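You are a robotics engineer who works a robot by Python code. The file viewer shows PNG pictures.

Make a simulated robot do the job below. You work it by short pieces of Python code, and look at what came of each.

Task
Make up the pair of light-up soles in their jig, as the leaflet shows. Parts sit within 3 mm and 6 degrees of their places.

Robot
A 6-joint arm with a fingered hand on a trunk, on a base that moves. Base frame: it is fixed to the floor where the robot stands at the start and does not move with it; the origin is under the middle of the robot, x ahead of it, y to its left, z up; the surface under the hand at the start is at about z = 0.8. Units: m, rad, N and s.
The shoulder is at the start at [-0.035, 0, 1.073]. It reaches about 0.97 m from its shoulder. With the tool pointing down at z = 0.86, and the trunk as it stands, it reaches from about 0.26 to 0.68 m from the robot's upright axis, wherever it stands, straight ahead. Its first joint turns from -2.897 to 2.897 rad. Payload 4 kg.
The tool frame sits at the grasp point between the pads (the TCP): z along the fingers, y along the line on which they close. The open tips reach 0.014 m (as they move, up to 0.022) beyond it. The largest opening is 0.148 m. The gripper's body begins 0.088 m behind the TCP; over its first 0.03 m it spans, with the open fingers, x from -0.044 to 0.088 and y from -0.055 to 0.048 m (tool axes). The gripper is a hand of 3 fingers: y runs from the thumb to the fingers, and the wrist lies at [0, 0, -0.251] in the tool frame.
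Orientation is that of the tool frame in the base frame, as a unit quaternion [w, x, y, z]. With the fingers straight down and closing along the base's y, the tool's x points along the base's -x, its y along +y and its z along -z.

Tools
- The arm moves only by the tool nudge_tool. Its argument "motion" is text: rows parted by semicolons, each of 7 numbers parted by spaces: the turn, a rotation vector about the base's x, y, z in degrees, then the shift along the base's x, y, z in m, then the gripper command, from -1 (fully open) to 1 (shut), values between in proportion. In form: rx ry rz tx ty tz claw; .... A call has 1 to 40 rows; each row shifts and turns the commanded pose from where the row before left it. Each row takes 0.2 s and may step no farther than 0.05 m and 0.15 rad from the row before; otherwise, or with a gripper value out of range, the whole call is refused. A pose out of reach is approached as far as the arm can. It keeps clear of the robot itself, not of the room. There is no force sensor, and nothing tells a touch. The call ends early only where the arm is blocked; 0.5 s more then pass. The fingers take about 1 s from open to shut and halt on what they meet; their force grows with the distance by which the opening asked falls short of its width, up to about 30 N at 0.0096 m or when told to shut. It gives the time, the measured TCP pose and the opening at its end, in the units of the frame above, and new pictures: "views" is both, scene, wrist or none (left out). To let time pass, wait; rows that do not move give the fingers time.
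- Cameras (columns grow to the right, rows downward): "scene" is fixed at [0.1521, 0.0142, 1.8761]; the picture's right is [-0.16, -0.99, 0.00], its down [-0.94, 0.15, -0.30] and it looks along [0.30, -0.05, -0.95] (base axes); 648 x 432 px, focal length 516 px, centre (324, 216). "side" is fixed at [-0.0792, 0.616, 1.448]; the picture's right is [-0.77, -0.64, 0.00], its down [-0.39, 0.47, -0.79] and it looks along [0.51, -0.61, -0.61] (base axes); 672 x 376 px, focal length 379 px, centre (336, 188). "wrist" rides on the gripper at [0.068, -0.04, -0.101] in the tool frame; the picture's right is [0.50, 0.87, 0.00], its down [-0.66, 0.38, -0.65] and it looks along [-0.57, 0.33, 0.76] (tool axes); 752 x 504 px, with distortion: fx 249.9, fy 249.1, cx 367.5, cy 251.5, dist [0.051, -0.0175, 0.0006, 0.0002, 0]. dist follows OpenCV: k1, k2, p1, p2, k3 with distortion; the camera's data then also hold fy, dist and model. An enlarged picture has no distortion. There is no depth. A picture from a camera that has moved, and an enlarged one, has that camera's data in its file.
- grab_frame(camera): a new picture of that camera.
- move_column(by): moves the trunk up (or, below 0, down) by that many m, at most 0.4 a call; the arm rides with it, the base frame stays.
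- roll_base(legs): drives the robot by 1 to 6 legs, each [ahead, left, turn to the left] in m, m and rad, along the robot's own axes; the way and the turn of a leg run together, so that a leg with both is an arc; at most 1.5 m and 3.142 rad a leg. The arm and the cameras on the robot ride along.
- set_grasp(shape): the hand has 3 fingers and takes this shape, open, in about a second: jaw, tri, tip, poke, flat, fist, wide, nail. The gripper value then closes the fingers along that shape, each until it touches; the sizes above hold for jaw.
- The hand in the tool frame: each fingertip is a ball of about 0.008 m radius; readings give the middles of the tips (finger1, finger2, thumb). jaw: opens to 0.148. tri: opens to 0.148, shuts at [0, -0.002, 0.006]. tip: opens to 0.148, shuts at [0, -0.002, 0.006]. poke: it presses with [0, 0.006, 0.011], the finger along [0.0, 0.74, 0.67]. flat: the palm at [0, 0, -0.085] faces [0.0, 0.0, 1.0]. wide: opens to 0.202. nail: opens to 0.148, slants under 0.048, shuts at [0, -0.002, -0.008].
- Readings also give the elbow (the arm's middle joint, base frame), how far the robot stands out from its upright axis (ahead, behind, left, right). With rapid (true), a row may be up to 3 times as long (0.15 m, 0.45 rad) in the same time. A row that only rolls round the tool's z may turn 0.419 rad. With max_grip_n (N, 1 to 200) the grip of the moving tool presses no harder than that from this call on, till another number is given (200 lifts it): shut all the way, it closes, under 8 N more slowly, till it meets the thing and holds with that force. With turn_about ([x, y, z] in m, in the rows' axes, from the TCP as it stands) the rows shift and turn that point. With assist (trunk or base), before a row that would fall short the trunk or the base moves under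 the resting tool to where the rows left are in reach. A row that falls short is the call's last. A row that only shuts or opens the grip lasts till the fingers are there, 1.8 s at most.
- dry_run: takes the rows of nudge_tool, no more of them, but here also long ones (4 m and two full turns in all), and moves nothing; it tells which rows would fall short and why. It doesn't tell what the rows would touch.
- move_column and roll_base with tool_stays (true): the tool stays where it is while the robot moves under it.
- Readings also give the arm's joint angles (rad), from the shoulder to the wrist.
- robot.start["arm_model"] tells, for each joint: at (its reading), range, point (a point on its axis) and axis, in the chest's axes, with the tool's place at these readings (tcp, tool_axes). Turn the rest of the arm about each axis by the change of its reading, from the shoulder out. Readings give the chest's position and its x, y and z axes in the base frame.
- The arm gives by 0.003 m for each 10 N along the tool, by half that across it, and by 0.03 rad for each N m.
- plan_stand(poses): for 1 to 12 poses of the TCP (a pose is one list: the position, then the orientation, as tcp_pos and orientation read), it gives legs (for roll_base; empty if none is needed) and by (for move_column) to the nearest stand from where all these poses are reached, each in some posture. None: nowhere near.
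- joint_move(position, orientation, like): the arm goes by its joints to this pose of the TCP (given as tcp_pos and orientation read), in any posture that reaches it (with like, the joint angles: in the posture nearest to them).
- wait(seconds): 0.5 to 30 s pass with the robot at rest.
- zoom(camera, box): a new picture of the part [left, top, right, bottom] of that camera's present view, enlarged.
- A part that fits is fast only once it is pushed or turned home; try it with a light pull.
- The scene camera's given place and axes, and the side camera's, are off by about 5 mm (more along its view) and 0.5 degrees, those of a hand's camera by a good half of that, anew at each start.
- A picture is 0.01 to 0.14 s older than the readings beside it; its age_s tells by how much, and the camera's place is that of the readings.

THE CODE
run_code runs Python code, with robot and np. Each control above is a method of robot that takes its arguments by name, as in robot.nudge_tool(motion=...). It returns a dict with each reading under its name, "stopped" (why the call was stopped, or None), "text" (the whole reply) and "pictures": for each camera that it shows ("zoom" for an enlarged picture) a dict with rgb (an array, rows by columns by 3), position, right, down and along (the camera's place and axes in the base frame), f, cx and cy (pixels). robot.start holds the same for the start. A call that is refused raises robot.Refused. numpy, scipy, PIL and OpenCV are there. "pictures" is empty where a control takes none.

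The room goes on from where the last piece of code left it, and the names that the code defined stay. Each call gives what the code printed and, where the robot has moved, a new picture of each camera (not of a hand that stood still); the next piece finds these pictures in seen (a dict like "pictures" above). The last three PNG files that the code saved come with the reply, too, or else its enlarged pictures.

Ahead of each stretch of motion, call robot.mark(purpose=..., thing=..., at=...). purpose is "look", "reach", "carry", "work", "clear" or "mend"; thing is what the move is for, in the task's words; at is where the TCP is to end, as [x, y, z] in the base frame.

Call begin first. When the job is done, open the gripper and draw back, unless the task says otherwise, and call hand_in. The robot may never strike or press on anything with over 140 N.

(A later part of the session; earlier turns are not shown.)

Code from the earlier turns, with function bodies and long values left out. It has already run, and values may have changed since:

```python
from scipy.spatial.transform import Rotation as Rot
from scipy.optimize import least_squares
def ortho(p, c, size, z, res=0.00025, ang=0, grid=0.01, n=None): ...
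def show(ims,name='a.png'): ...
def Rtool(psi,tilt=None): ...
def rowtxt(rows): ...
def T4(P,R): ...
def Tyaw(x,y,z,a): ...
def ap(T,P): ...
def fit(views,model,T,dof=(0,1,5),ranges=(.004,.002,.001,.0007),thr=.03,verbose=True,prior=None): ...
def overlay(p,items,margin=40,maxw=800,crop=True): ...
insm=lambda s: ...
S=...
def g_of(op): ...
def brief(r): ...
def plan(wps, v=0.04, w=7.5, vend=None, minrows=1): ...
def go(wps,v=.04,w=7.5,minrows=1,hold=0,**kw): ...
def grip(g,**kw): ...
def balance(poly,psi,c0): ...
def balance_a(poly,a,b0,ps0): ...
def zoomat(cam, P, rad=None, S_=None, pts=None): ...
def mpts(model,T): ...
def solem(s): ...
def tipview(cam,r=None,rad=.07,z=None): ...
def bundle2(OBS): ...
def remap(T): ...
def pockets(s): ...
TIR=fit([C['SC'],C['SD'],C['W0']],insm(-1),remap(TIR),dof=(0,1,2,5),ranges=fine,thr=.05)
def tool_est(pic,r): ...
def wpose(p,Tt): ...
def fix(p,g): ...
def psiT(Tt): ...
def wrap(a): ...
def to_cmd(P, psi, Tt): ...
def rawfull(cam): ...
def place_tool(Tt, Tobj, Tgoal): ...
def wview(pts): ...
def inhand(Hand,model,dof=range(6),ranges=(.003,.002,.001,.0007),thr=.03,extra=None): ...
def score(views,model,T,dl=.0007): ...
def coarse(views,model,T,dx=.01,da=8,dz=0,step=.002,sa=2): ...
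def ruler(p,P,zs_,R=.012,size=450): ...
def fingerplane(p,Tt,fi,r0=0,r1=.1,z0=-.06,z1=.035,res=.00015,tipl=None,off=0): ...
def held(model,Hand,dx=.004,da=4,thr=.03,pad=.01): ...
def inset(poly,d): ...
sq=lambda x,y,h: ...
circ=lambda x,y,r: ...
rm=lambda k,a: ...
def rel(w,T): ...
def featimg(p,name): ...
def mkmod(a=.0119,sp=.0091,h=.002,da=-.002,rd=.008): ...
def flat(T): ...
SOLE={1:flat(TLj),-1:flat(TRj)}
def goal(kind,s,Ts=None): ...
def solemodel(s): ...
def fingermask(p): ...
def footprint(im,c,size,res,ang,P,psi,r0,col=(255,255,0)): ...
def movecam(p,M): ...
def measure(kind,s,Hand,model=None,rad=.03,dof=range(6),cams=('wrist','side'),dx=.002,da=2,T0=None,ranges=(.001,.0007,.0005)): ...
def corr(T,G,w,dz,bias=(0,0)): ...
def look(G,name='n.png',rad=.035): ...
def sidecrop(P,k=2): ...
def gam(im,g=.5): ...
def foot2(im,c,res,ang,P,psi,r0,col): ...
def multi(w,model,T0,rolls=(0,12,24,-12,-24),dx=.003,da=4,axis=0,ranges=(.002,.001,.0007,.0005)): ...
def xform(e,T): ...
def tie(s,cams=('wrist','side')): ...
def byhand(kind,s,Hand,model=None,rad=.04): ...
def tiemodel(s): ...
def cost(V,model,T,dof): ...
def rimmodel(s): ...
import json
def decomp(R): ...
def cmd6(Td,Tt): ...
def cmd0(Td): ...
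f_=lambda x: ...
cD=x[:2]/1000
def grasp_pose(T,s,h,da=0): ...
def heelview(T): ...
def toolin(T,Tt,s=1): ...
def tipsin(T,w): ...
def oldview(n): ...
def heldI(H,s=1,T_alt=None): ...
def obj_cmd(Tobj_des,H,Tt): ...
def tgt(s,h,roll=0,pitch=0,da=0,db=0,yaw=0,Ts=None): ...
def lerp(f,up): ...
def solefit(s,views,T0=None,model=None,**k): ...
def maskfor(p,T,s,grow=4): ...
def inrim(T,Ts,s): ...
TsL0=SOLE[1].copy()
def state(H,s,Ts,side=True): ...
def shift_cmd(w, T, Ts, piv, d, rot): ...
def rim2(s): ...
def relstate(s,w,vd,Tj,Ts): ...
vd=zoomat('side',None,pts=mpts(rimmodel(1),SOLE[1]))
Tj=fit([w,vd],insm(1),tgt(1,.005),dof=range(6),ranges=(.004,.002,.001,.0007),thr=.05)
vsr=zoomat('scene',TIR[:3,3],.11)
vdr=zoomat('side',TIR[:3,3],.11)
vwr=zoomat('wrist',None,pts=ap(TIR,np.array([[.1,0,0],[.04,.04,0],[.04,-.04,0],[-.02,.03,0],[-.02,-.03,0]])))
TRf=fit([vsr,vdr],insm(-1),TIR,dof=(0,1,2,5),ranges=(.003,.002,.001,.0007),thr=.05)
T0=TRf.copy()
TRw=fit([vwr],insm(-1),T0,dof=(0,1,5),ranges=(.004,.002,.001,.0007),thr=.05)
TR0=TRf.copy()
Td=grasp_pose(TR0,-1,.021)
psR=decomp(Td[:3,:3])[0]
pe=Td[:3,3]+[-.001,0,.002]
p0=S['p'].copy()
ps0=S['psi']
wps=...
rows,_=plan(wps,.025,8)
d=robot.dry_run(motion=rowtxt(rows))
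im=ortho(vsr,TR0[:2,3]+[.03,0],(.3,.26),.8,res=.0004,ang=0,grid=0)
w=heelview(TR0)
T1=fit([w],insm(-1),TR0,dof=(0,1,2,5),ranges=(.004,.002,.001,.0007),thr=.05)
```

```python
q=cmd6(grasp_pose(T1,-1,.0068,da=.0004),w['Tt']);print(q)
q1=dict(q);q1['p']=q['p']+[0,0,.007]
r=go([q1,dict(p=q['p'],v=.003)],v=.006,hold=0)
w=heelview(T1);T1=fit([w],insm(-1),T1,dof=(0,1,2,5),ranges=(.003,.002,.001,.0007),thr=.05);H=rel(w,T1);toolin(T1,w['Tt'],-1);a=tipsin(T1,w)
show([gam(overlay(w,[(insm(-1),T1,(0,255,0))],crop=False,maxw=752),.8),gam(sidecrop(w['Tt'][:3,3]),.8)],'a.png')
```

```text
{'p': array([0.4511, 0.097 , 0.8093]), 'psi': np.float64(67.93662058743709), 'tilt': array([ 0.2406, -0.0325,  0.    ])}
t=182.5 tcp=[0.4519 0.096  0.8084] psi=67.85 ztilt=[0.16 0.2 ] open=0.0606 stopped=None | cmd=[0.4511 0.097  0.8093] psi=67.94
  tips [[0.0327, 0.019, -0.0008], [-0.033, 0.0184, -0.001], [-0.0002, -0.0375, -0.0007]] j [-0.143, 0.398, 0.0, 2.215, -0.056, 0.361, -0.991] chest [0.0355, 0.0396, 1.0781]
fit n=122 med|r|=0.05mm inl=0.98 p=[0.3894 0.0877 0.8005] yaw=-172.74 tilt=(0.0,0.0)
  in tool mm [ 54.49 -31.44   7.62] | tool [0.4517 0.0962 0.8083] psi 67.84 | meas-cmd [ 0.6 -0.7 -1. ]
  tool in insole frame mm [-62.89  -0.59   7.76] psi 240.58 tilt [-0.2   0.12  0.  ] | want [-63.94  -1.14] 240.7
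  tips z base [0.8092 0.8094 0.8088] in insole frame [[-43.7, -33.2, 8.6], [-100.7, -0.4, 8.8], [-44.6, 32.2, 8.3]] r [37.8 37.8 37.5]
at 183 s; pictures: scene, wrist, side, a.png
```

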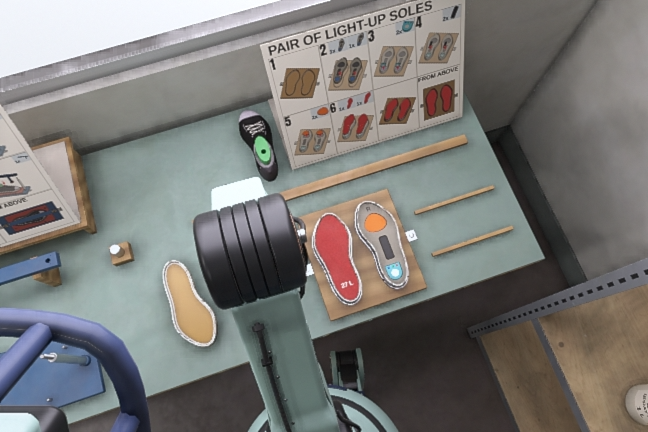

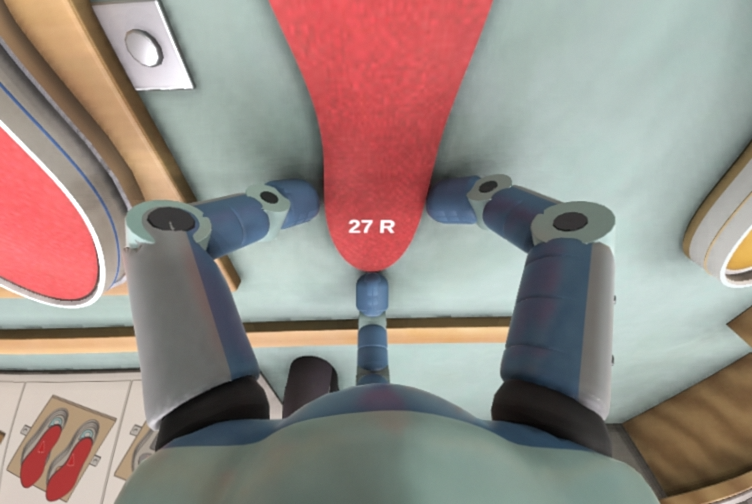

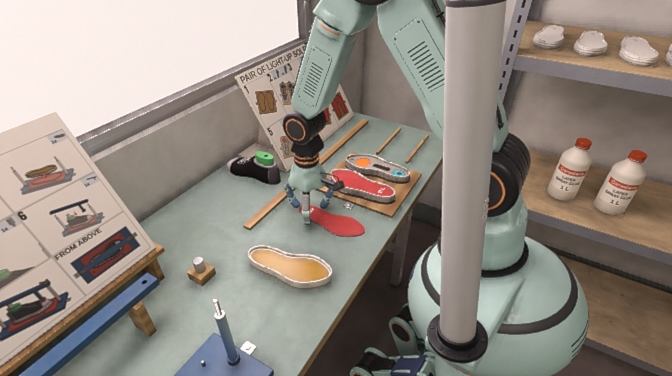

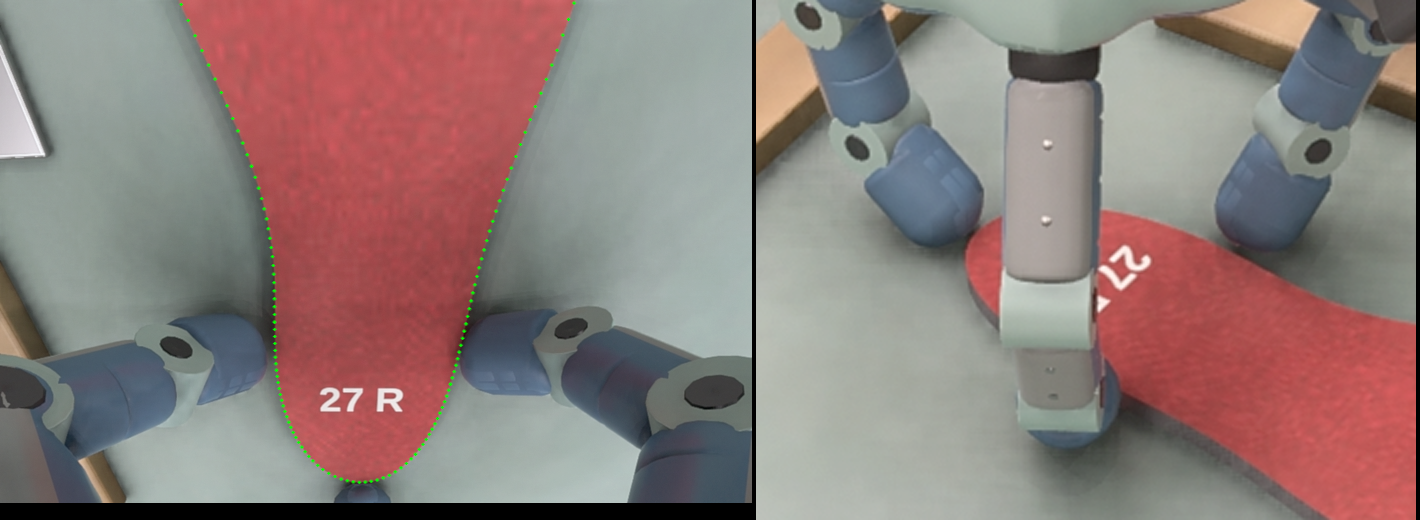

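```python
g0=S['g'];rows=[[0,0,0,0,0,-.0022,g0],[0,0,0,0,0,-.0016,1],[0,0,0,0,0,0,1]]
r=robot.nudge_tool(motion=rowtxt(rows),max_grip_n=5);S.update(p=S['p']+[0,0,-.0038],g=1,last=r);brief(r)
w=heelview(T1);T1=fit([w],insm(-1),T1,dof=range(6),ranges=(.003,.002,.001,.0007),thr=.05);H=rel(w,T1);toolin(T1,w['Tt'],-1);a=tipsin(T1,w)
show([gam(overlay(w,[(insm(-1),T1,(0,255,0))],crop=False,maxw=752),.8),gam(sidecrop(w['Tt'][:3,3]),.8)],'a.png')
```

```text
t=183.6 tcp=[0.4517 0.0965 0.8064] psi=67.85 ztilt=[0.02 0.11] open=0.0511 stopped=None | cmd=[0.4511 0.097  0.8055] psi=67.94
  tips [[0.0283, 0.0167, -0.0057], [-0.0264, 0.0156, -0.0068], [-0.0002, -0.036, -0.0034]] j [-0.145, 0.405, 0.0, 2.211, -0.065, 0.358, -0.981] chest [0.0354, 0.0395, 1.0781]
fit n=114 med|r|=0.04mm inl=0.93 p=[0.3876 0.0858 0.802 ] yaw=-172.70 tilt=(0.4,-0.5)
  in tool mm [ 55.43 -34.03   4.18] | tool [0.4518 0.0963 0.8063] psi 67.81 | meas-cmd [ 0.7 -0.6  0.8]
  tool in insole frame mm [-64.98  -2.38   4.59] psi 240.52 tilt [ 0.45  0.38 -0.  ] | want [-63.94  -1.14] 240.7
  tips z base [0.812  0.8131 0.8096] in insole frame [[-48.5, -30.9, 10.0], [-95.6, -3.0, 11.6], [-47.4, 29.0, 8.1]] r [32.9 30.7 36. ]
at 184 s; pictures: scene, wrist, side, a.png
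```

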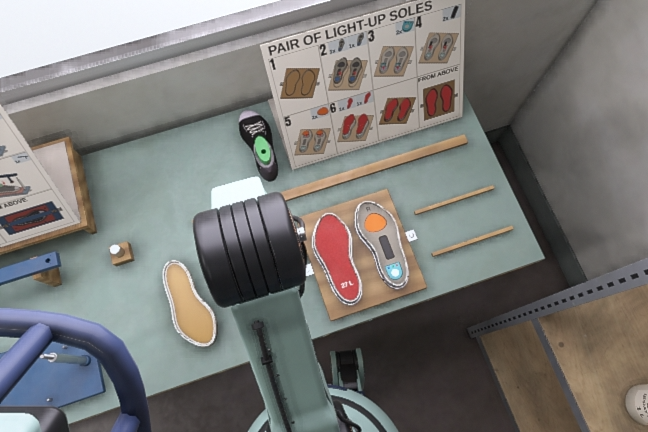

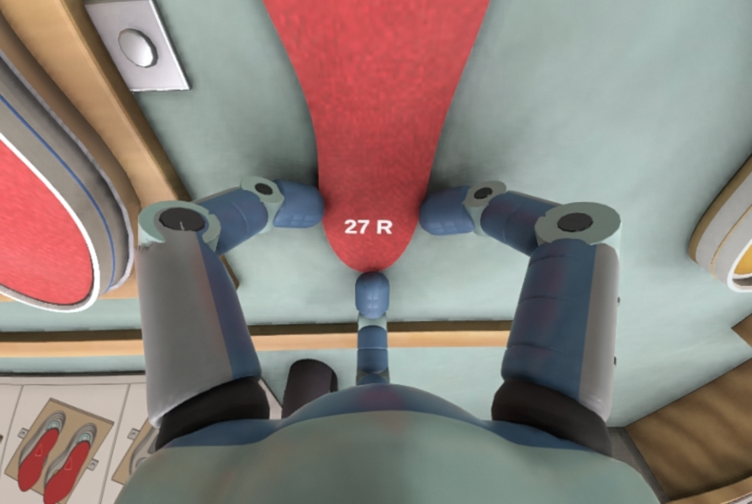

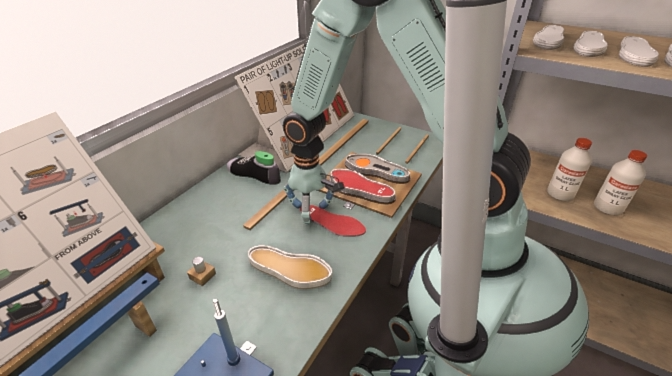

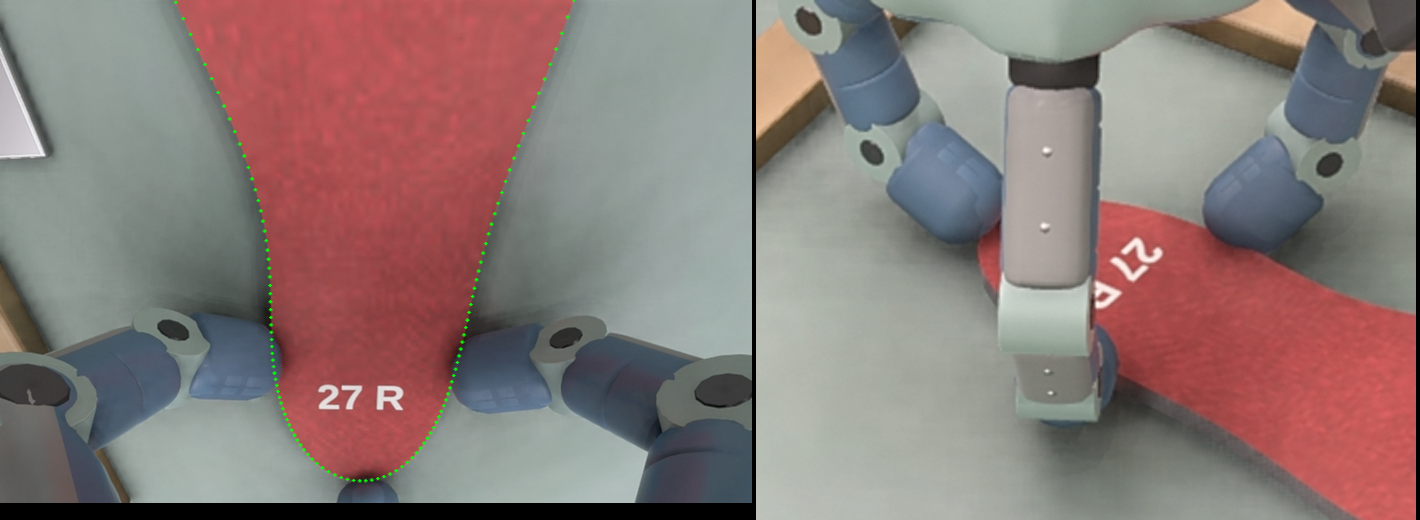

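```python
H0=H.copy()
robot.mark(purpose='carry',thing='right insole (27 R)',at=[float(v) for v in ap(SOLE[-1],[cD[0],-cD[1],.018])])
r=go([dict(d=[0,0,.024])],v=.005,hold=0)
w,T2,H=heldI(H0,-1,T1)
d=np.linalg.inv(H0)@H;print('moved in hand',np.round(ap(d,[-.047,0,0])*1000+[47,0,0],2),np.round(np.degrees(Rot.from_matrix(d[:3,:3]).as_rotvec()),2))
vd=zoomat('side',T2[:3,3],.11)
show([gam(overlay(w,[(insm(-1),T2,(0,255,0))],crop=False,maxw=752),.8),overlay(vd,[(insm(-1),T2,(0,255,0))],crop=False,maxw=800)],'a.png')
```

```text
t=185.3 tcp=[0.4529 0.0967 0.8287] psi=67.74 ztilt=[0.16 0.2 ] open=0.0486 stopped=None | cmd=[0.4511 0.097  0.8295] psi=67.94
  tips [[0.0264, 0.0159, -0.0073], [-0.0262, 0.0136, -0.0079], [0.0003, -0.0353, -0.0042]] j [-0.145, 0.349, 0.0, 2.215, -0.049, 0.408, -0.995] chest [0.0356, 0.0396, 1.078]
score 13.31 p=[0.3864 0.0844 0.8199] yaw=-170.55 tilt=(-2.5,-3.8)
  in tool mm [ 56.98 -36.93   7.92] | tool [0.4531 0.097  0.8279] psi 67.75 | meas-cmd [ 2.   0.  -1.5]
  tool in insole frame mm [-68.2   -1.72   4.33] psi 238.21 tilt [ 3.17 -2.96  0.  ] | want [-63.94  -1.14] 240.7
  tips z base [0.8353 0.8359 0.832 ] in insole frame [[-54.5, -29.5, 10.8], [-98.0, 0.1, 10.8], [-49.6, 27.8, 11.1]] r [30.8 29.5 35.3]
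moved in hand [ 2.86 -0.04 -1.03] [-2.78  3.26  2.32]
at 185 s; pictures: scene, wrist, side, a.png
```

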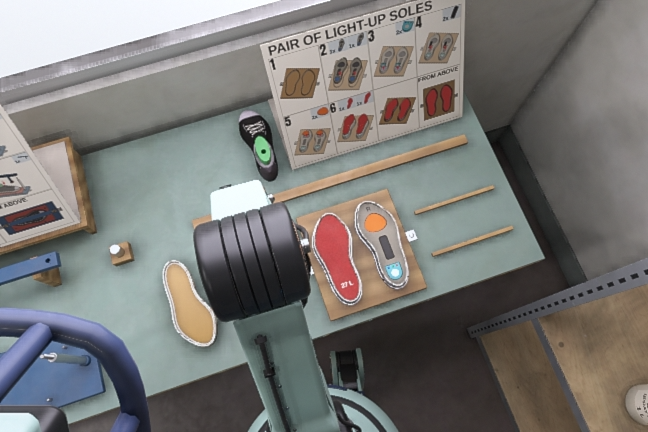

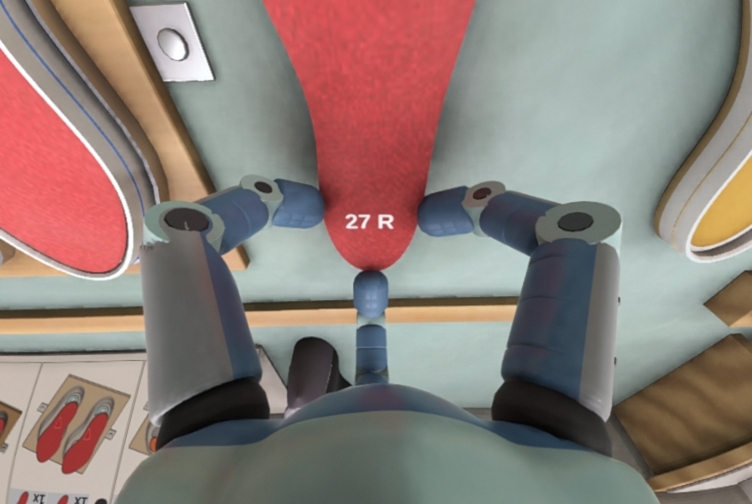

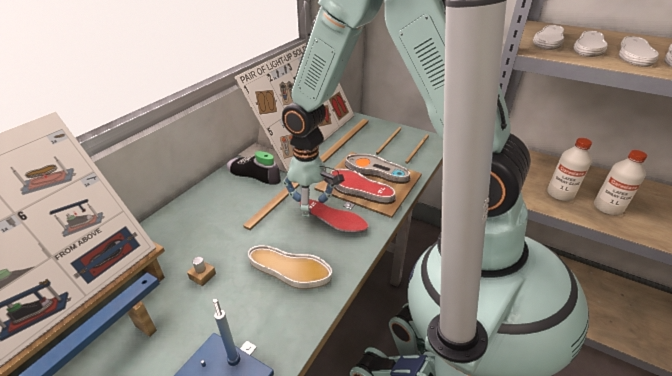

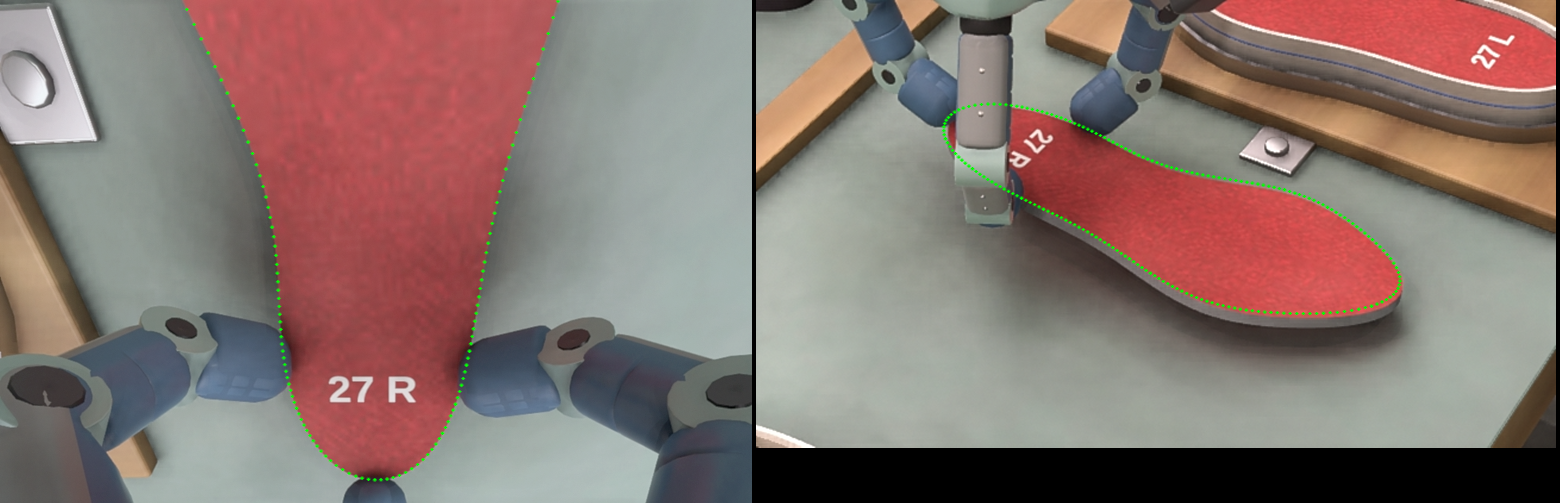

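```python
p_end=ap(SOLE[-1],[-.068,-.0017,0])
r=go([dict(d=[-.002,-.003,.02],psi=S['psi']-8),dict(p=np.r_[(S['p']+(p_end-S['p'])*.08)[:2],.864],psi=S['psi']-30)],v=.012,w=7,hold=0)
H0=H.copy();w,T2,H=heldI(H0,-1)
d=np.linalg.inv(H0)@H;print('moved in hand',np.round(ap(d,[-.047,0,0])*1000+[47,0,0],2),np.round(np.degrees(Rot.from_matrix(d[:3,:3]).as_rotvec()),2))
vd=zoomat('side',T2[:3,3],.11)
show([gam(overlay(w,[(insm(-1),T2,(0,255,0))],crop=False,maxw=752),.8),overlay(vd,[(insm(-1),T2,(0,255,0))],crop=False,maxw=800)],'a.png')
```

```text
t=187.1 tcp=[0.4447 0.0752 0.862 ] psi=37.69 ztilt=[0.1  0.21] open=0.0141 stopped=None | cmd=[0.443  0.0754 0.864 ] psi=37.94
  tips [[0.0112, 0.0068, -0.0083], [-0.0109, 0.0075, -0.0083], [-0.0004, -0.0157, -0.0083]] j [-0.093, 0.244, 0.0, 2.241, -0.028, 0.485, -0.541] chest [0.0357, 0.0397, 1.078]
score -0.09 p=[0.3457 0.1114 0.8919] yaw=-177.08 tilt=(56.6,10.8)
  in tool mm [ 89.52 -55.77 -30.25] | tool [0.4446 0.0747 0.8617] psi 37.67 | meas-cmd [ 1.6 -0.7 -2.3]
  tool in insole frame mm [-76.41  50.89  60.1 ] psi 210.19 tilt [-5.43 58.75  0.  ] | want [-63.94  -1.14] 240.7
  tips z base [0.8701 0.87   0.87  ] in insole frame [[-68.9, 38.5, 65.6], [-75.8, 57.7, 74.1], [-62.7, 59.2, 52.3]] r [13.1 13.2 15.7]
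moved in hand [ 62.16 -10.65  -1.75] [ 21.96 -59.87  24.57]
at 187 s; pictures: scene, wrist, side, a.png
```

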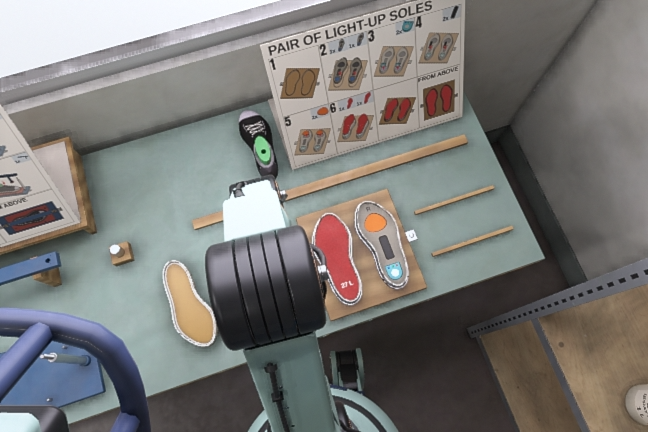

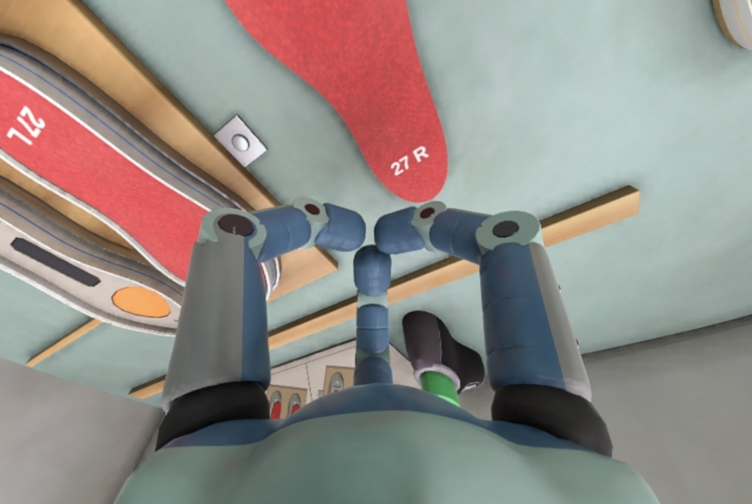

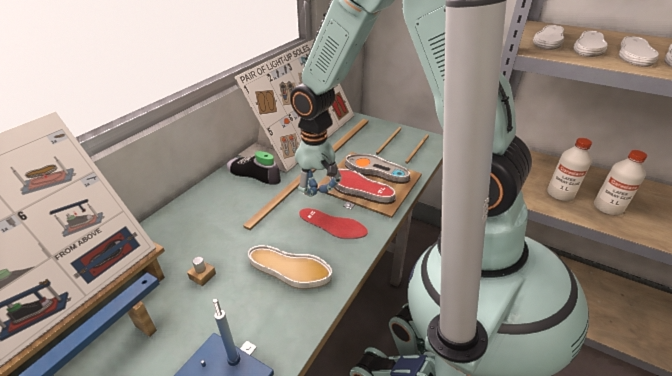

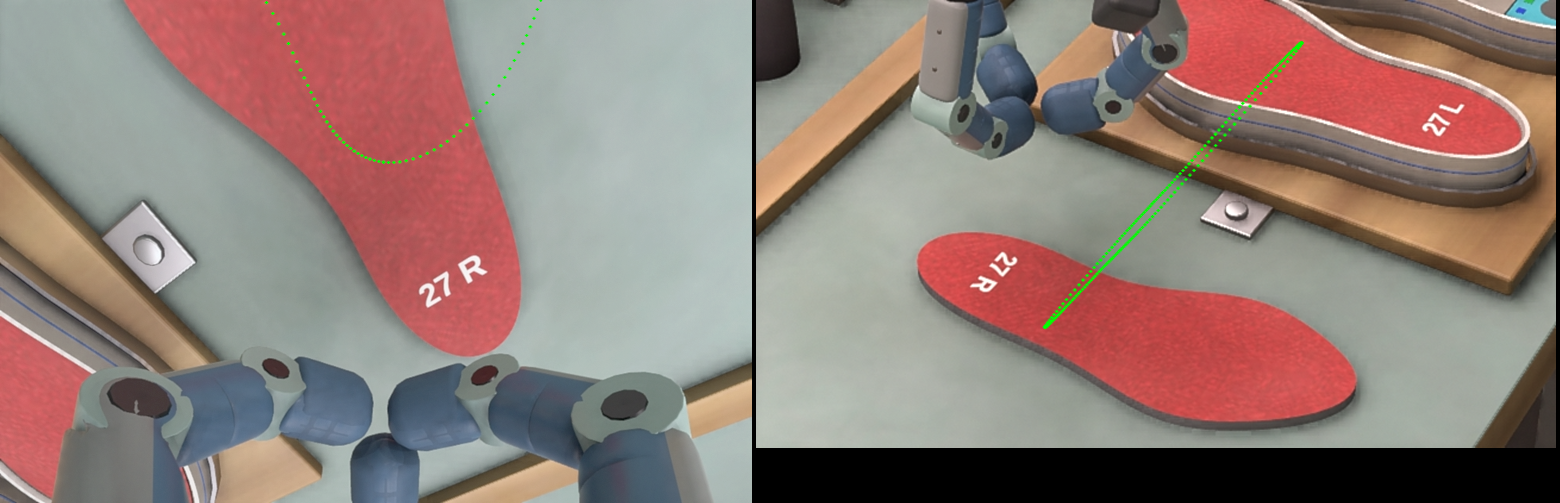

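```python
vdr=zoomat('side',TIR[:3,3],.12);vwr=zoomat('wrist',None,pts=ap(TIR,np.array([[-.1,0,0],[.05,.05,0],[.05,-.05,0],[-.05,.05,0],[-.05,-.05,0]])))
T0=Tyaw(.385,.088,.7998,np.radians(-178));T0=coarse([vdr],insm(-1),T0,dx=.015,da=9,step=.003)
Tsd=fit([vdr],insm(-1),T0,dof=(0,1,5),ranges=(.005,.003,.001,.0007),thr=.05)
T0=Tsd.copy();T0[2,3]=.801
TRw=fit([vwr],insm(-1),T0,dof=(0,1,2,5),ranges=(.004,.002,.001,.0007),thr=.05)
def pinch_pose(T,hread,th=7.5,a=-.020,dpsi=-2,r=.0378,zr=-.0009,rn=.0285):
    # tool pose with the two fingers' readings hread over the insole's top, nails at station a, thumb side raised by th
    R=Rot.from_rotvec([0,np.radians(th),0]).as_matrix()@Rtool(0.);R=Rot.from_rotvec([0,0,np.radians(dpsi)]).as_matrix()@R
    nail=R@[0,rn/2,.008];rd=R@[0,r/2,zr]
    return T@T4([a-nail[0],-.00265-nail[1],hread-rd[2]],R)
for dps in (-2,-4,-6):
    Td=pinch_pose(TRw,.022,dpsi=dps);ps,tv=decomp(Td[:3,:3]);ps=ps%360
    wps=[dict(p=np.r_[(S['p']+(Td[:3,3]-S['p'])*.7)[:2],.852],psi=S['psi']+(ps-S['psi'])*.7,tilt=tv*.7,g=g_of(.0605)),dict(p=Td[:3,3],psi=ps,tilt=tv),dict(p=pinch_pose(TRw,.003,dpsi=dps)[:3,3])]
    rows,_=plan(wps,.025,8);d=robot.dry_run(motion=rowtxt(rows));print(dps,ps,tv,Td[:3,3],len(rows),d['text'][:350])
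show([overlay(vwr,[(insm(-1),TRw,(0,255,0))],crop=False,maxw=750),overlay(vdr,[(insm(-1),Tsd,(0,255,0))],crop=False,maxw=750)],'a.png')
```

```text
fit n=202 med|r|=0.08mm inl=1.00 p=[0.3796 0.0922 0.7998] yaw=-169.24 tilt=(0.0,0.0)
fit n=128 med|r|=0.03mm inl=1.00 p=[0.3794 0.0929 0.7997] yaw=-169.13 tilt=(0.0,0.0)
-2 188.86846905154684 [ 1.1563 -7.4103  0.    ] [0.4114 0.1013 0.8233] 27 every row is in reach
fingertips at the last pose, as now bent (base frame): [[0.408, 0.093, 0.81], [0.405, 0.109, 0.81], [0.423, 0.103, 0.812]]
-4 186.86846905154684 [ 0.8969 -7.4462  0.    ] [0.4115 0.1008 0.8233] 26 every row is in reach
fingertips at the last pose, as now bent (base frame): [[0.407, 0.093, 0.81], [0.404, 0.109, 0.81], [0.422, 0.102, 0.812]]
-6 184.8684690515468 [ 0.6365 -7.4729  0.    ] [0.4115 0.1003 0.8233] 26 every row is in reach
fingertips at the last pose, as now bent (base frame): [[0.407, 0.093, 0.81], [0.405, 0.109, 0.81], [0.422, 0.101, 0.812]]
at 187 s; pictures: scene, wrist, side, a.png
```

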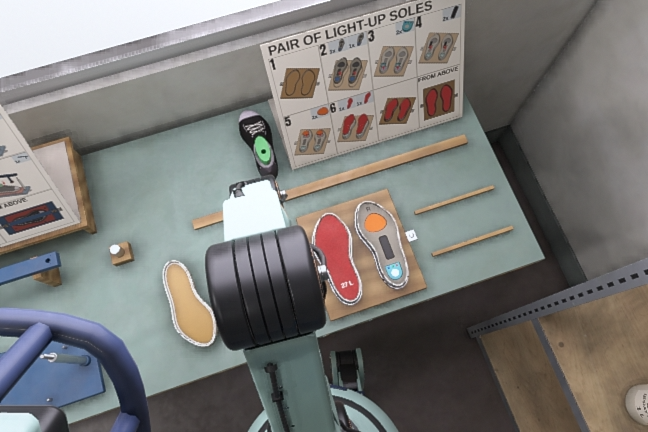

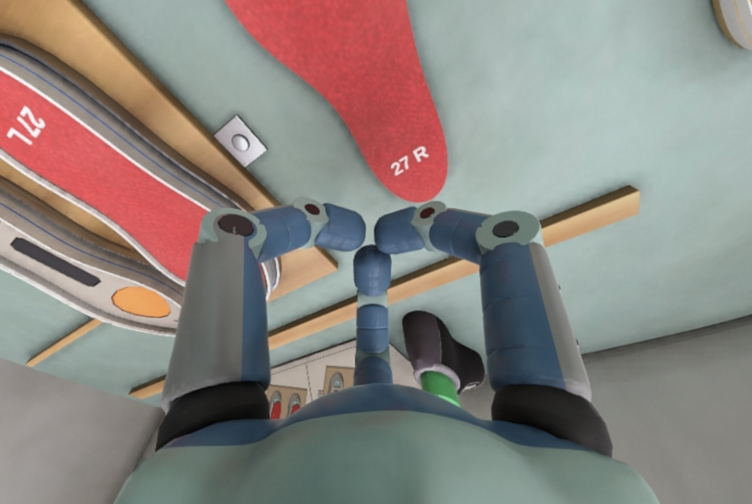

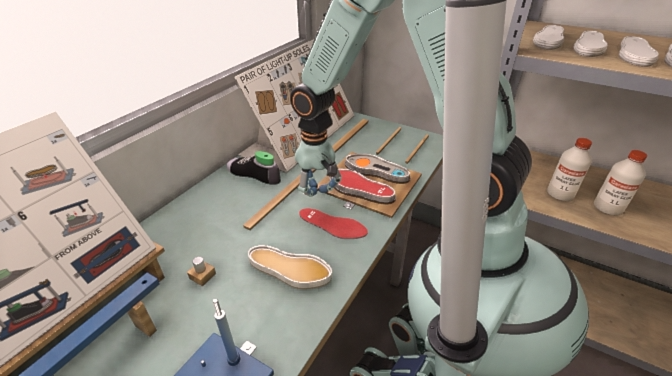

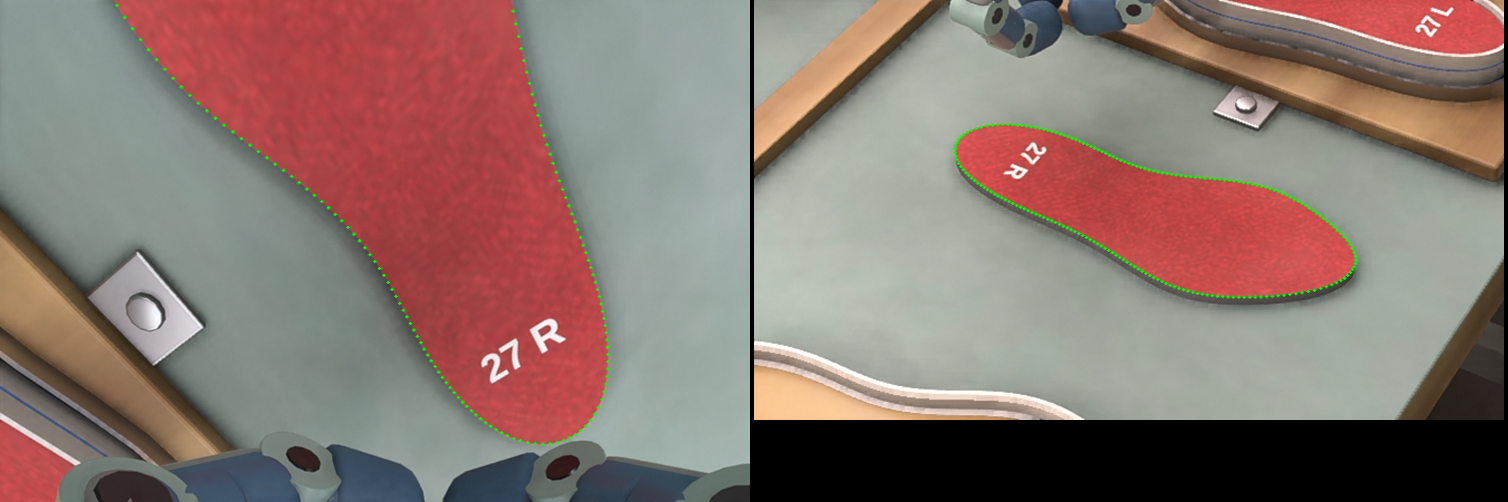

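```python
am=robot.start['arm_model'];print(json.dumps(am)[:1800]);print(S['last']['text'][-900:])
print(d.keys(),{k:v for k,v in d.items() if k not in('pictures',)})
```

```text
{"at": [0.35343, -0.08796, 0.0, 2.05443, 0.06859, 1.017, -1.95564], "range": [[-2.86234, 2.86234], [-1.46608, 2.05949], [0.0, 0.0], [0.03491, 2.56563], [-2.86234, 2.86234], [-2.00713, 2.00713], [-3.00197, 3.00197]], "point": [[0.03, 0.0, -0.1675], [0.03, 0.0, 0.0], [0.0207, 0.0034, 0.1119], [0.0347, -0.0017, 0.3763], [0.1442, -0.0421, 0.3687], [0.3476, -0.1172, 0.2782], [0.3594, -0.1172, 0.2092]], "axis": [[0.0, 0.0, -1.0], [0.3461, 0.9382, 0.0], [0.0, 0.0, 0.0], [0.3461, 0.9382, 0.0], [0.8657, -0.3194, -0.3855], [0.3701, 0.9268, 0.0633], [0.1686, -0.0001, -0.9857]], "slides": [false, false, false, false, false, false, false], "tcp": [0.3899, -0.1172, 0.0311], "tool_axes": [[-0.9857, 0.0, -0.1686], [0.0, 1.0, -0.0001], [0.1686, -0.0001, -0.9857]]}
time: 187.1
tcp_pos: [0.4447, 0.0752, 0.862]
orientation: [0.0, 0.441, 0.898, 0.002]
opening: 0.0141
shape: nail
fingertips: [[0.0112, 0.0068, -0.0083], [-0.0109, 0.0075, -0.0083], [-0.0004, -0.0157, -0.0083]]
joint angles: [-0.093, 0.244, 0.0, 2.241, -0.028, 0.485, -0.541]
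elbow: [0.2474, 0.0537, 1.4009]
joints allow a turn about the tool's z of: [3.491, -2.443]
trunk travel left (down, up): [-0.225, 0.092]
robot x, y, heading: [0.1001, 0.0396, 0.0]
stands out: [0.411, 0.302, 0.346, 0.26]
chest position: [0.0357, 0.0397, 1.078]
chest axes: [[0.9857, -0.0001, -0.1686], [0.0, 1.0, -0.0001], [0.1686, 0.0001, 0.9857]]
dict_keys(['stopped', 'text', 'every row is in reach', 'fingertips at the last pose, as now bent (base frame)', 'pictures']) {'stopped': None, 'text': 'every row is in reach\nfingertips at the last pose, as now bent (base frame): [[0.407, 0.093, 0.81], [0.405, 0.109, 0.81], [0.422, 0.101, 0.812]]', 'every row is in reach': '', 'fingertips at the last pose, as now bent (base frame)': [[0.407, 0.093, 0.81], [0.405, 0.109, 0.81], [0.422, 0.101, 0.812]]}
at 187 s; pictures: none, as the robot has not moved
```

```python
def fk(qj,r=None):
    r=r or S['last'];T=T4(am['tcp'],np.array(am['tool_axes']).T)
    for i in range(6,-1,-1):
        ax=np.array(am['axis'][i]);
        if not ax.any(): continue
        Rr=Rot.from_rotvec(ax/np.linalg.norm(ax)*(qj[i]-am['at'][i])).as_matrix();p=np.array(am['point'][i]);T=T4(p-Rr@p,Rr)@T
    return T4(r['chest position'],np.array(r['chest axes']).T)@T
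def ik(Td,q0):
    idx=[0,1,3,4,5,6]
    def f(x):
        q=np.zeros(7);q[idx]=x;T=fk(q);return np.r_[(T[:3,3]-Td[:3,3])*10,Rot.from_matrix(T[:3,:3]@Td[:3,:3].T).as_rotvec()]
    return least_squares(f,np.array(q0)[idx]).x
print(fk(S['last']['joint angles'])[:3,3])
for dps in (-2,-4,-6):
    for hh in (.022,.003): print(dps,hh,np.round(ik(pinch_pose(TRw,hh,dpsi=dps),[-.1,.3,0,2.2,0,.5,-3]),3))
print(np.round(ik(pinch_pose(tgt(-1,.014,pitch=4),.004,th=2.3),[.5,.3,0,2.2,0,.5,0]),3))
```

```text
[0.4451 0.0745 0.8625]
-2 0.022 [-0.181  0.271  2.443 -0.249  0.134 -2.876]
-2 0.003 [-0.179  0.331  2.442 -0.426  0.078 -2.699]
-4 0.022 [-0.183  0.271  2.443 -0.286  0.135 -2.802]
-4 0.003 [-0.181  0.331  2.441 -0.483  0.081 -2.606]
-6 0.022 [-0.185  0.271  2.443 -0.321  0.137 -2.731]
-6 0.003 [-0.183  0.331  2.441 -0.536  0.084 -2.517]
[ 0.541  0.354  2.18   0.034  0.547 -0.693]
at 187 s; pictures: none, as the robot has not moved
```

```python
Td=pinch_pose(TRw,.021,dpsi=-3);ps,tv=decomp(Td[:3,:3]);ps=ps%360;pe=Td[:3,3]+[-.001,0,.0018]
robot.mark(purpose='mend',thing='right insole (27 R)',at=[float(v) for v in pinch_pose(TRw,.008,dpsi=-3)[:3,3]])
wps=[dict(p=np.r_[(S['p']+(pe-S['p'])*.6)[:2],.848],psi=S['psi']+(ps-S['psi'])*.6,tilt=tv*.75,g=g_of(.0605)),dict(p=pe,psi=ps,tilt=tv)]
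r=go(wps,v=.025,w=8,hold=1)
def midview(T): return zoomat('wrist',None,pts=ap(T,np.array([[-.095,0,0],[-.07,.025,0],[-.07,-.025,0],[.09,.01,0],[.045,.04,0],[.035,-.04,0]])))
w=midview(TRw);T1=fit([w],insm(-1),TRw,dof=(0,1,2,5),ranges=(.004,.002,.001,.0007),thr=.05);H=rel(w,T1);toolin(T1,w['Tt'],-1);a=tipsin(T1,w)
show([gam(overlay(w,[(insm(-1),T1,(0,255,0))],crop=False,maxw=752),.8),gam(sidecrop(w['Tt'][:3,3]),.8)],'a.png')
```

```text
t=192.1 tcp=[0.4111 0.101  0.8234] psi=-172.37 ztilt=[7.22 1.13] open=0.0599 stopped=None | cmd=[0.4105 0.101  0.8241] psi=187.87
  tips [[0.0333, 0.0193, -0.0012], [-0.0344, 0.0185, -0.0012], [-0.0001, -0.038, -0.0016]] j [-0.176, 0.272, 0.0, 2.442, -0.237, 0.136, -2.871] chest [0.0356, 0.0396, 1.078]
fit n=122 med|r|=0.03mm inl=1.00 p=[0.3802 0.0931 0.8007] yaw=-169.21 tilt=(0.0,0.0)
  in tool mm [ 3.2  33.78 18.4 ] | tool [0.4107 0.1004 0.8233] psi -172.40 | meas-cmd [ 0.2 -0.6 -0.8]
  tool in insole frame mm [-31.29  -1.42  22.56] psi 356.82 tilt [ 0.29  7.32 -0.  ] | want [-63.94  -1.14] 240.7
  tips z base [0.822  0.8222 0.8297] in insole frame [[-10.2, 30.8, 21.2], [-14.7, -36.8, 21.5], [-68.7, 0.6, 29.0]] r [38.5 39.1 38. ]
at 192 s; pictures: scene, wrist, side, a.png
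```

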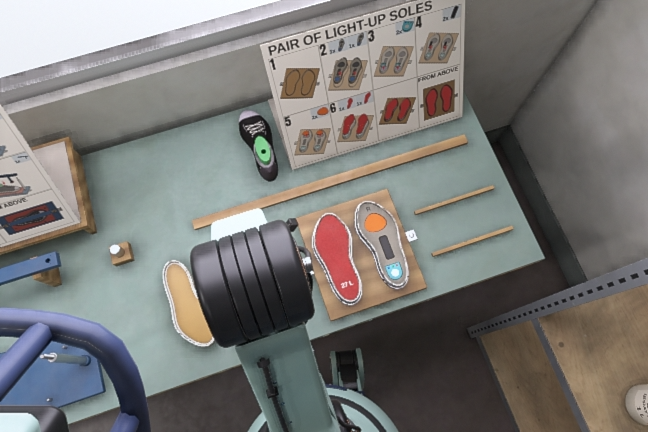

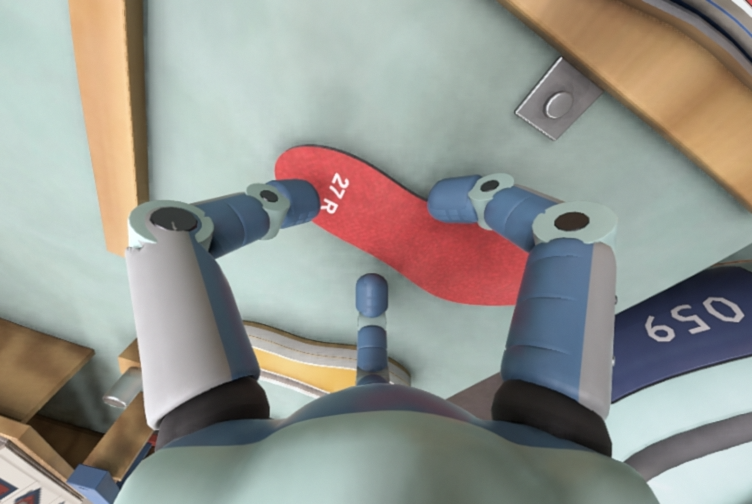

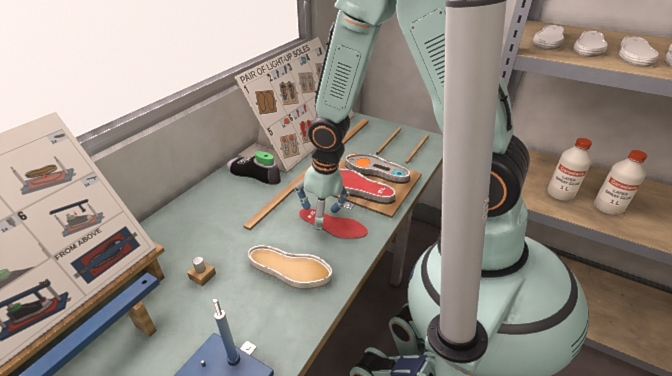

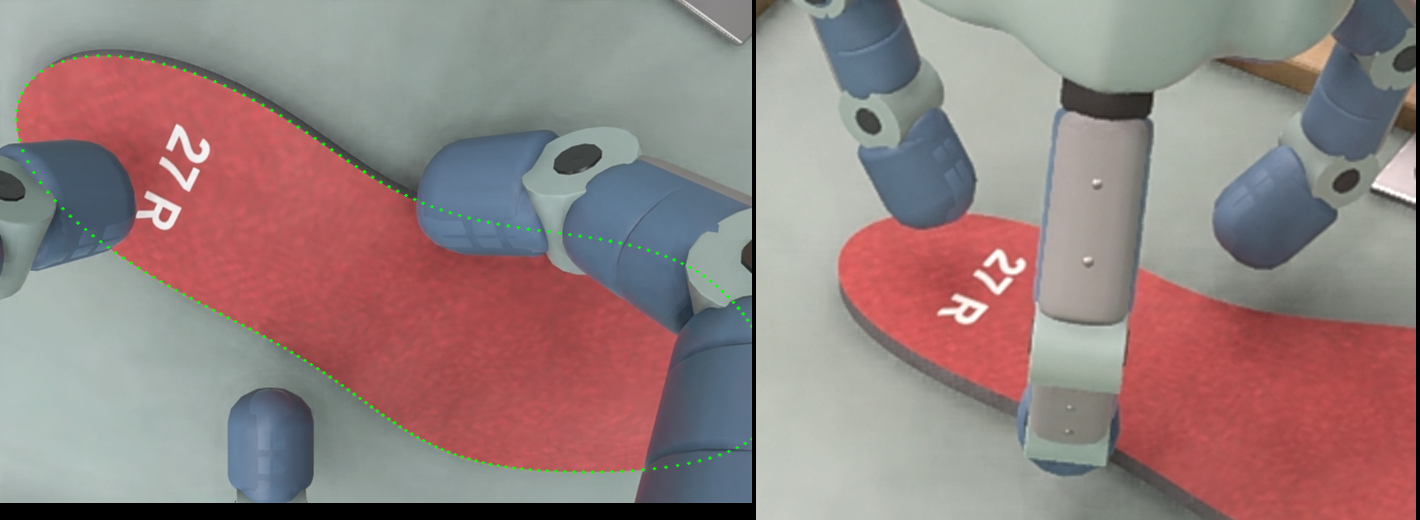

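```python
q=cmd6(pinch_pose(T1,.0076,dpsi=-3,a=-.0213,zr=-.0012),w['Tt']);print(q)
q1=dict(q);q1['p']=q['p']+[0,0,.006]
r=go([q1,dict(p=q['p'],v=.003)],v=.005,hold=0)
w=midview(T1);T1=fit([w],insm(-1),T1,dof=(0,1,2,5),ranges=(.003,.002,.001,.0007),thr=.05);H=rel(w,T1);toolin(T1,w['Tt'],-1);a=tipsin(T1,w)
show([gam(overlay(w,[(insm(-1),T1,(0,255,0))],crop=False,maxw=752),.8),gam(sidecrop(w['Tt'][:3,3]),.8)],'a.png')
```

```text
{'p': array([0.4134, 0.1021, 0.8104]), 'psi': np.float64(188.04440805858653), 'tilt': array([ 0.9578, -7.618 ,  0.    ])}
t=193.4 tcp=[0.4134 0.1005 0.81  ] psi=-171.87 ztilt=[7.7  1.03] open=0.0597 stopped=None | cmd=[0.4134 0.1021 0.8104] psi=188.04
  tips [[0.0333, 0.0193, -0.0012], [-0.0344, 0.0185, -0.0012], [-0.0001, -0.038, -0.0016]] j [-0.18, 0.312, 0.0, 2.436, -0.379, 0.098, -2.735] chest [0.0354, 0.0395, 1.0781]
fit n=129 med|r|=0.04mm inl=0.97 p=[0.3795 0.0923 0.7996] yaw=-169.17 tilt=(0.0,0.0)
  in tool mm [ 3.5  35.26  5.62] | tool [0.4129 0.1006 0.8099] psi -171.88 | meas-cmd [-0.5 -1.5 -0.5]
  tool in insole frame mm [-34.31  -1.88  10.33] psi 357.28 tilt [ 0.43  7.74 -0.  ] | want [-63.94  -1.14] 240.7
  tips z base [0.8085 0.8086 0.8166] in insole frame [[-13.5, 30.5, 8.9], [-17.5, -37.1, 9.0], [-71.7, -0.2, 17.0]] r [38.5 39.1 38. ]
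at 193 s; pictures: scene, wrist, side, a.png
```

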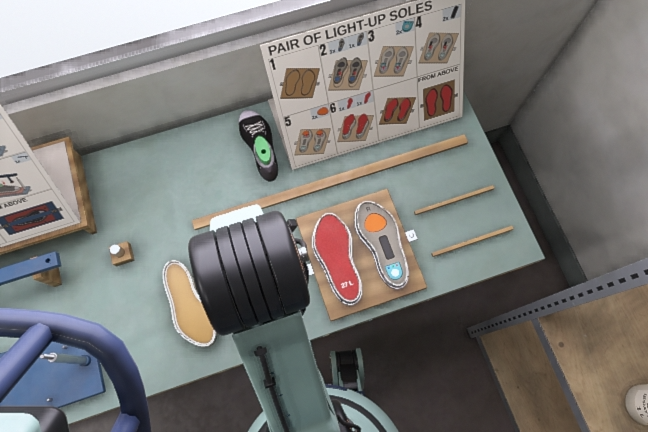

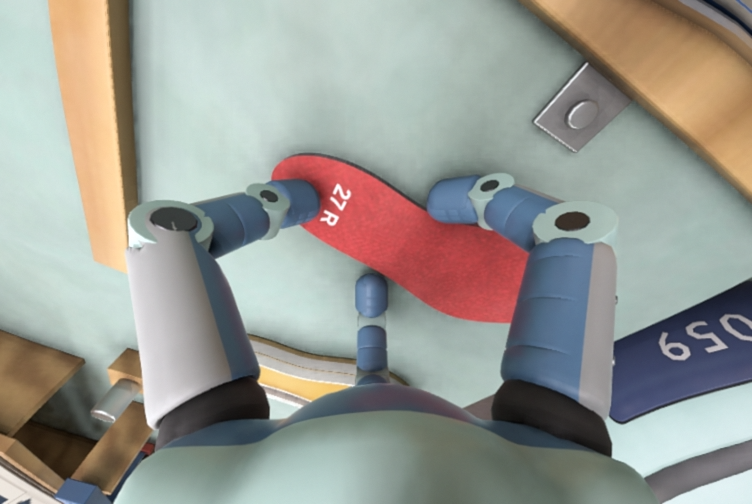

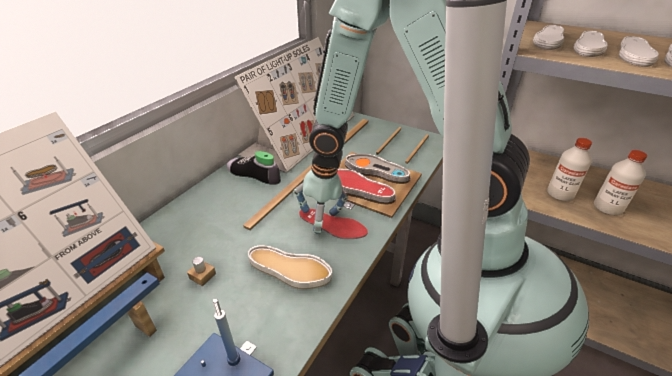

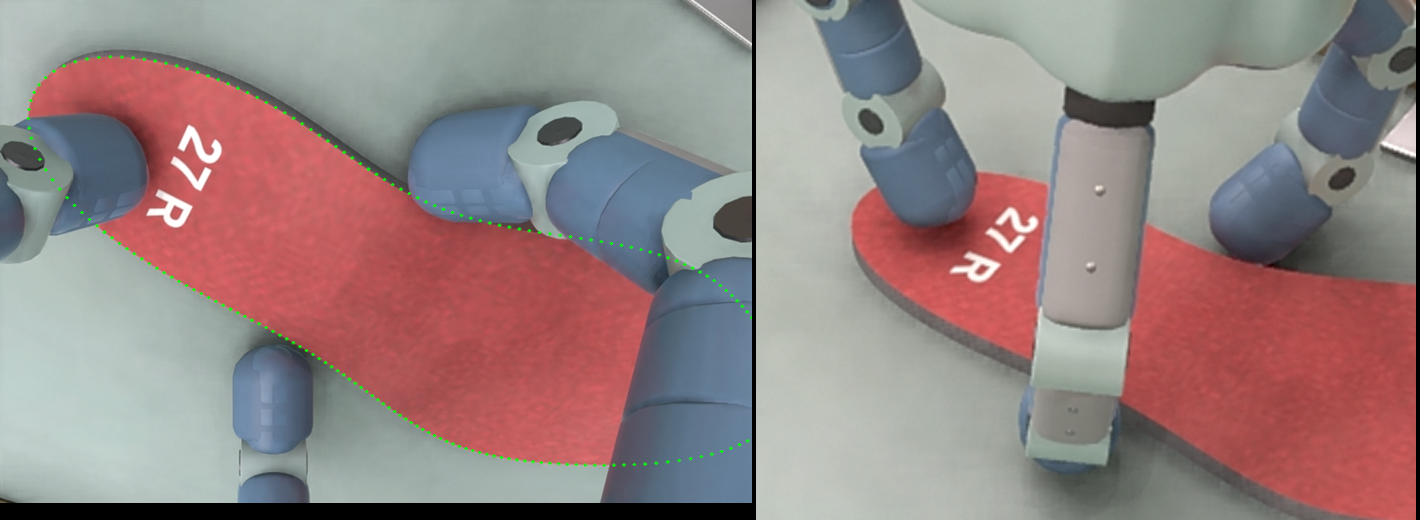

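```python
g0=S['g'];g1=g_of(.053);rows=[[0,0,0,0,0,-.0022,g0],[0,0,0,0,0,-.0022,g1],[0,0,0,0,0,0,g1]]
r=robot.nudge_tool(motion=rowtxt(rows),max_grip_n=6);S.update(p=S['p']+[0,0,-.0044],g=g1,last=r);brief(r)
w=midview(T1);T1=fit([w],insm(-1),T1,dof=range(6),ranges=(.003,.002,.001,.0007),thr=.05);H=rel(w,T1);toolin(T1,w['Tt'],-1);a=tipsin(T1,w)
show([gam(overlay(w,[(insm(-1),T1,(0,255,0))],crop=False,maxw=752),.8),gam(sidecrop(w['Tt'][:3,3]),.8)],'a.png')
```

```text
t=194.5 tcp=[0.4112 0.1018 0.8066] psi=-171.88 ztilt=[7.46 1.1 ] open=0.0540 stopped=None | cmd=[0.4134 0.1021 0.806 ] psi=188.04
  tips [[0.0298, 0.0158, -0.0051], [-0.0283, 0.0152, -0.0054], [-0.0003, -0.032, -0.0036]] j [-0.183, 0.326, 0.0, 2.438, -0.435, 0.089, -2.676] chest [0.0339, 0.0392, 1.0775]
fit n=120 med|r|=0.04mm inl=0.97 p=[0.3799 0.0923 0.8016] yaw=-169.89 tilt=(-1.3,1.2)
  in tool mm [ 4.17 33.27  0.68] | tool [0.4119 0.1011 0.8066] psi -171.85 | meas-cmd [-1.5 -1.   0.6]
  tool in insole frame mm [-33.11  -2.94   4.46] psi 357.97 tilt [-1.06  6.41  0.  ] | want [-63.94  -1.14] 240.7
  tips z base [0.8096 0.81   0.8144] in insole frame [[-15.8, 26.4, 7.1], [-18.4, -31.7, 8.8], [-64.5, -2.0, 11.6]] r [33.7 32.1 32. ]
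at 194 s; pictures: scene, wrist, side, a.png
```

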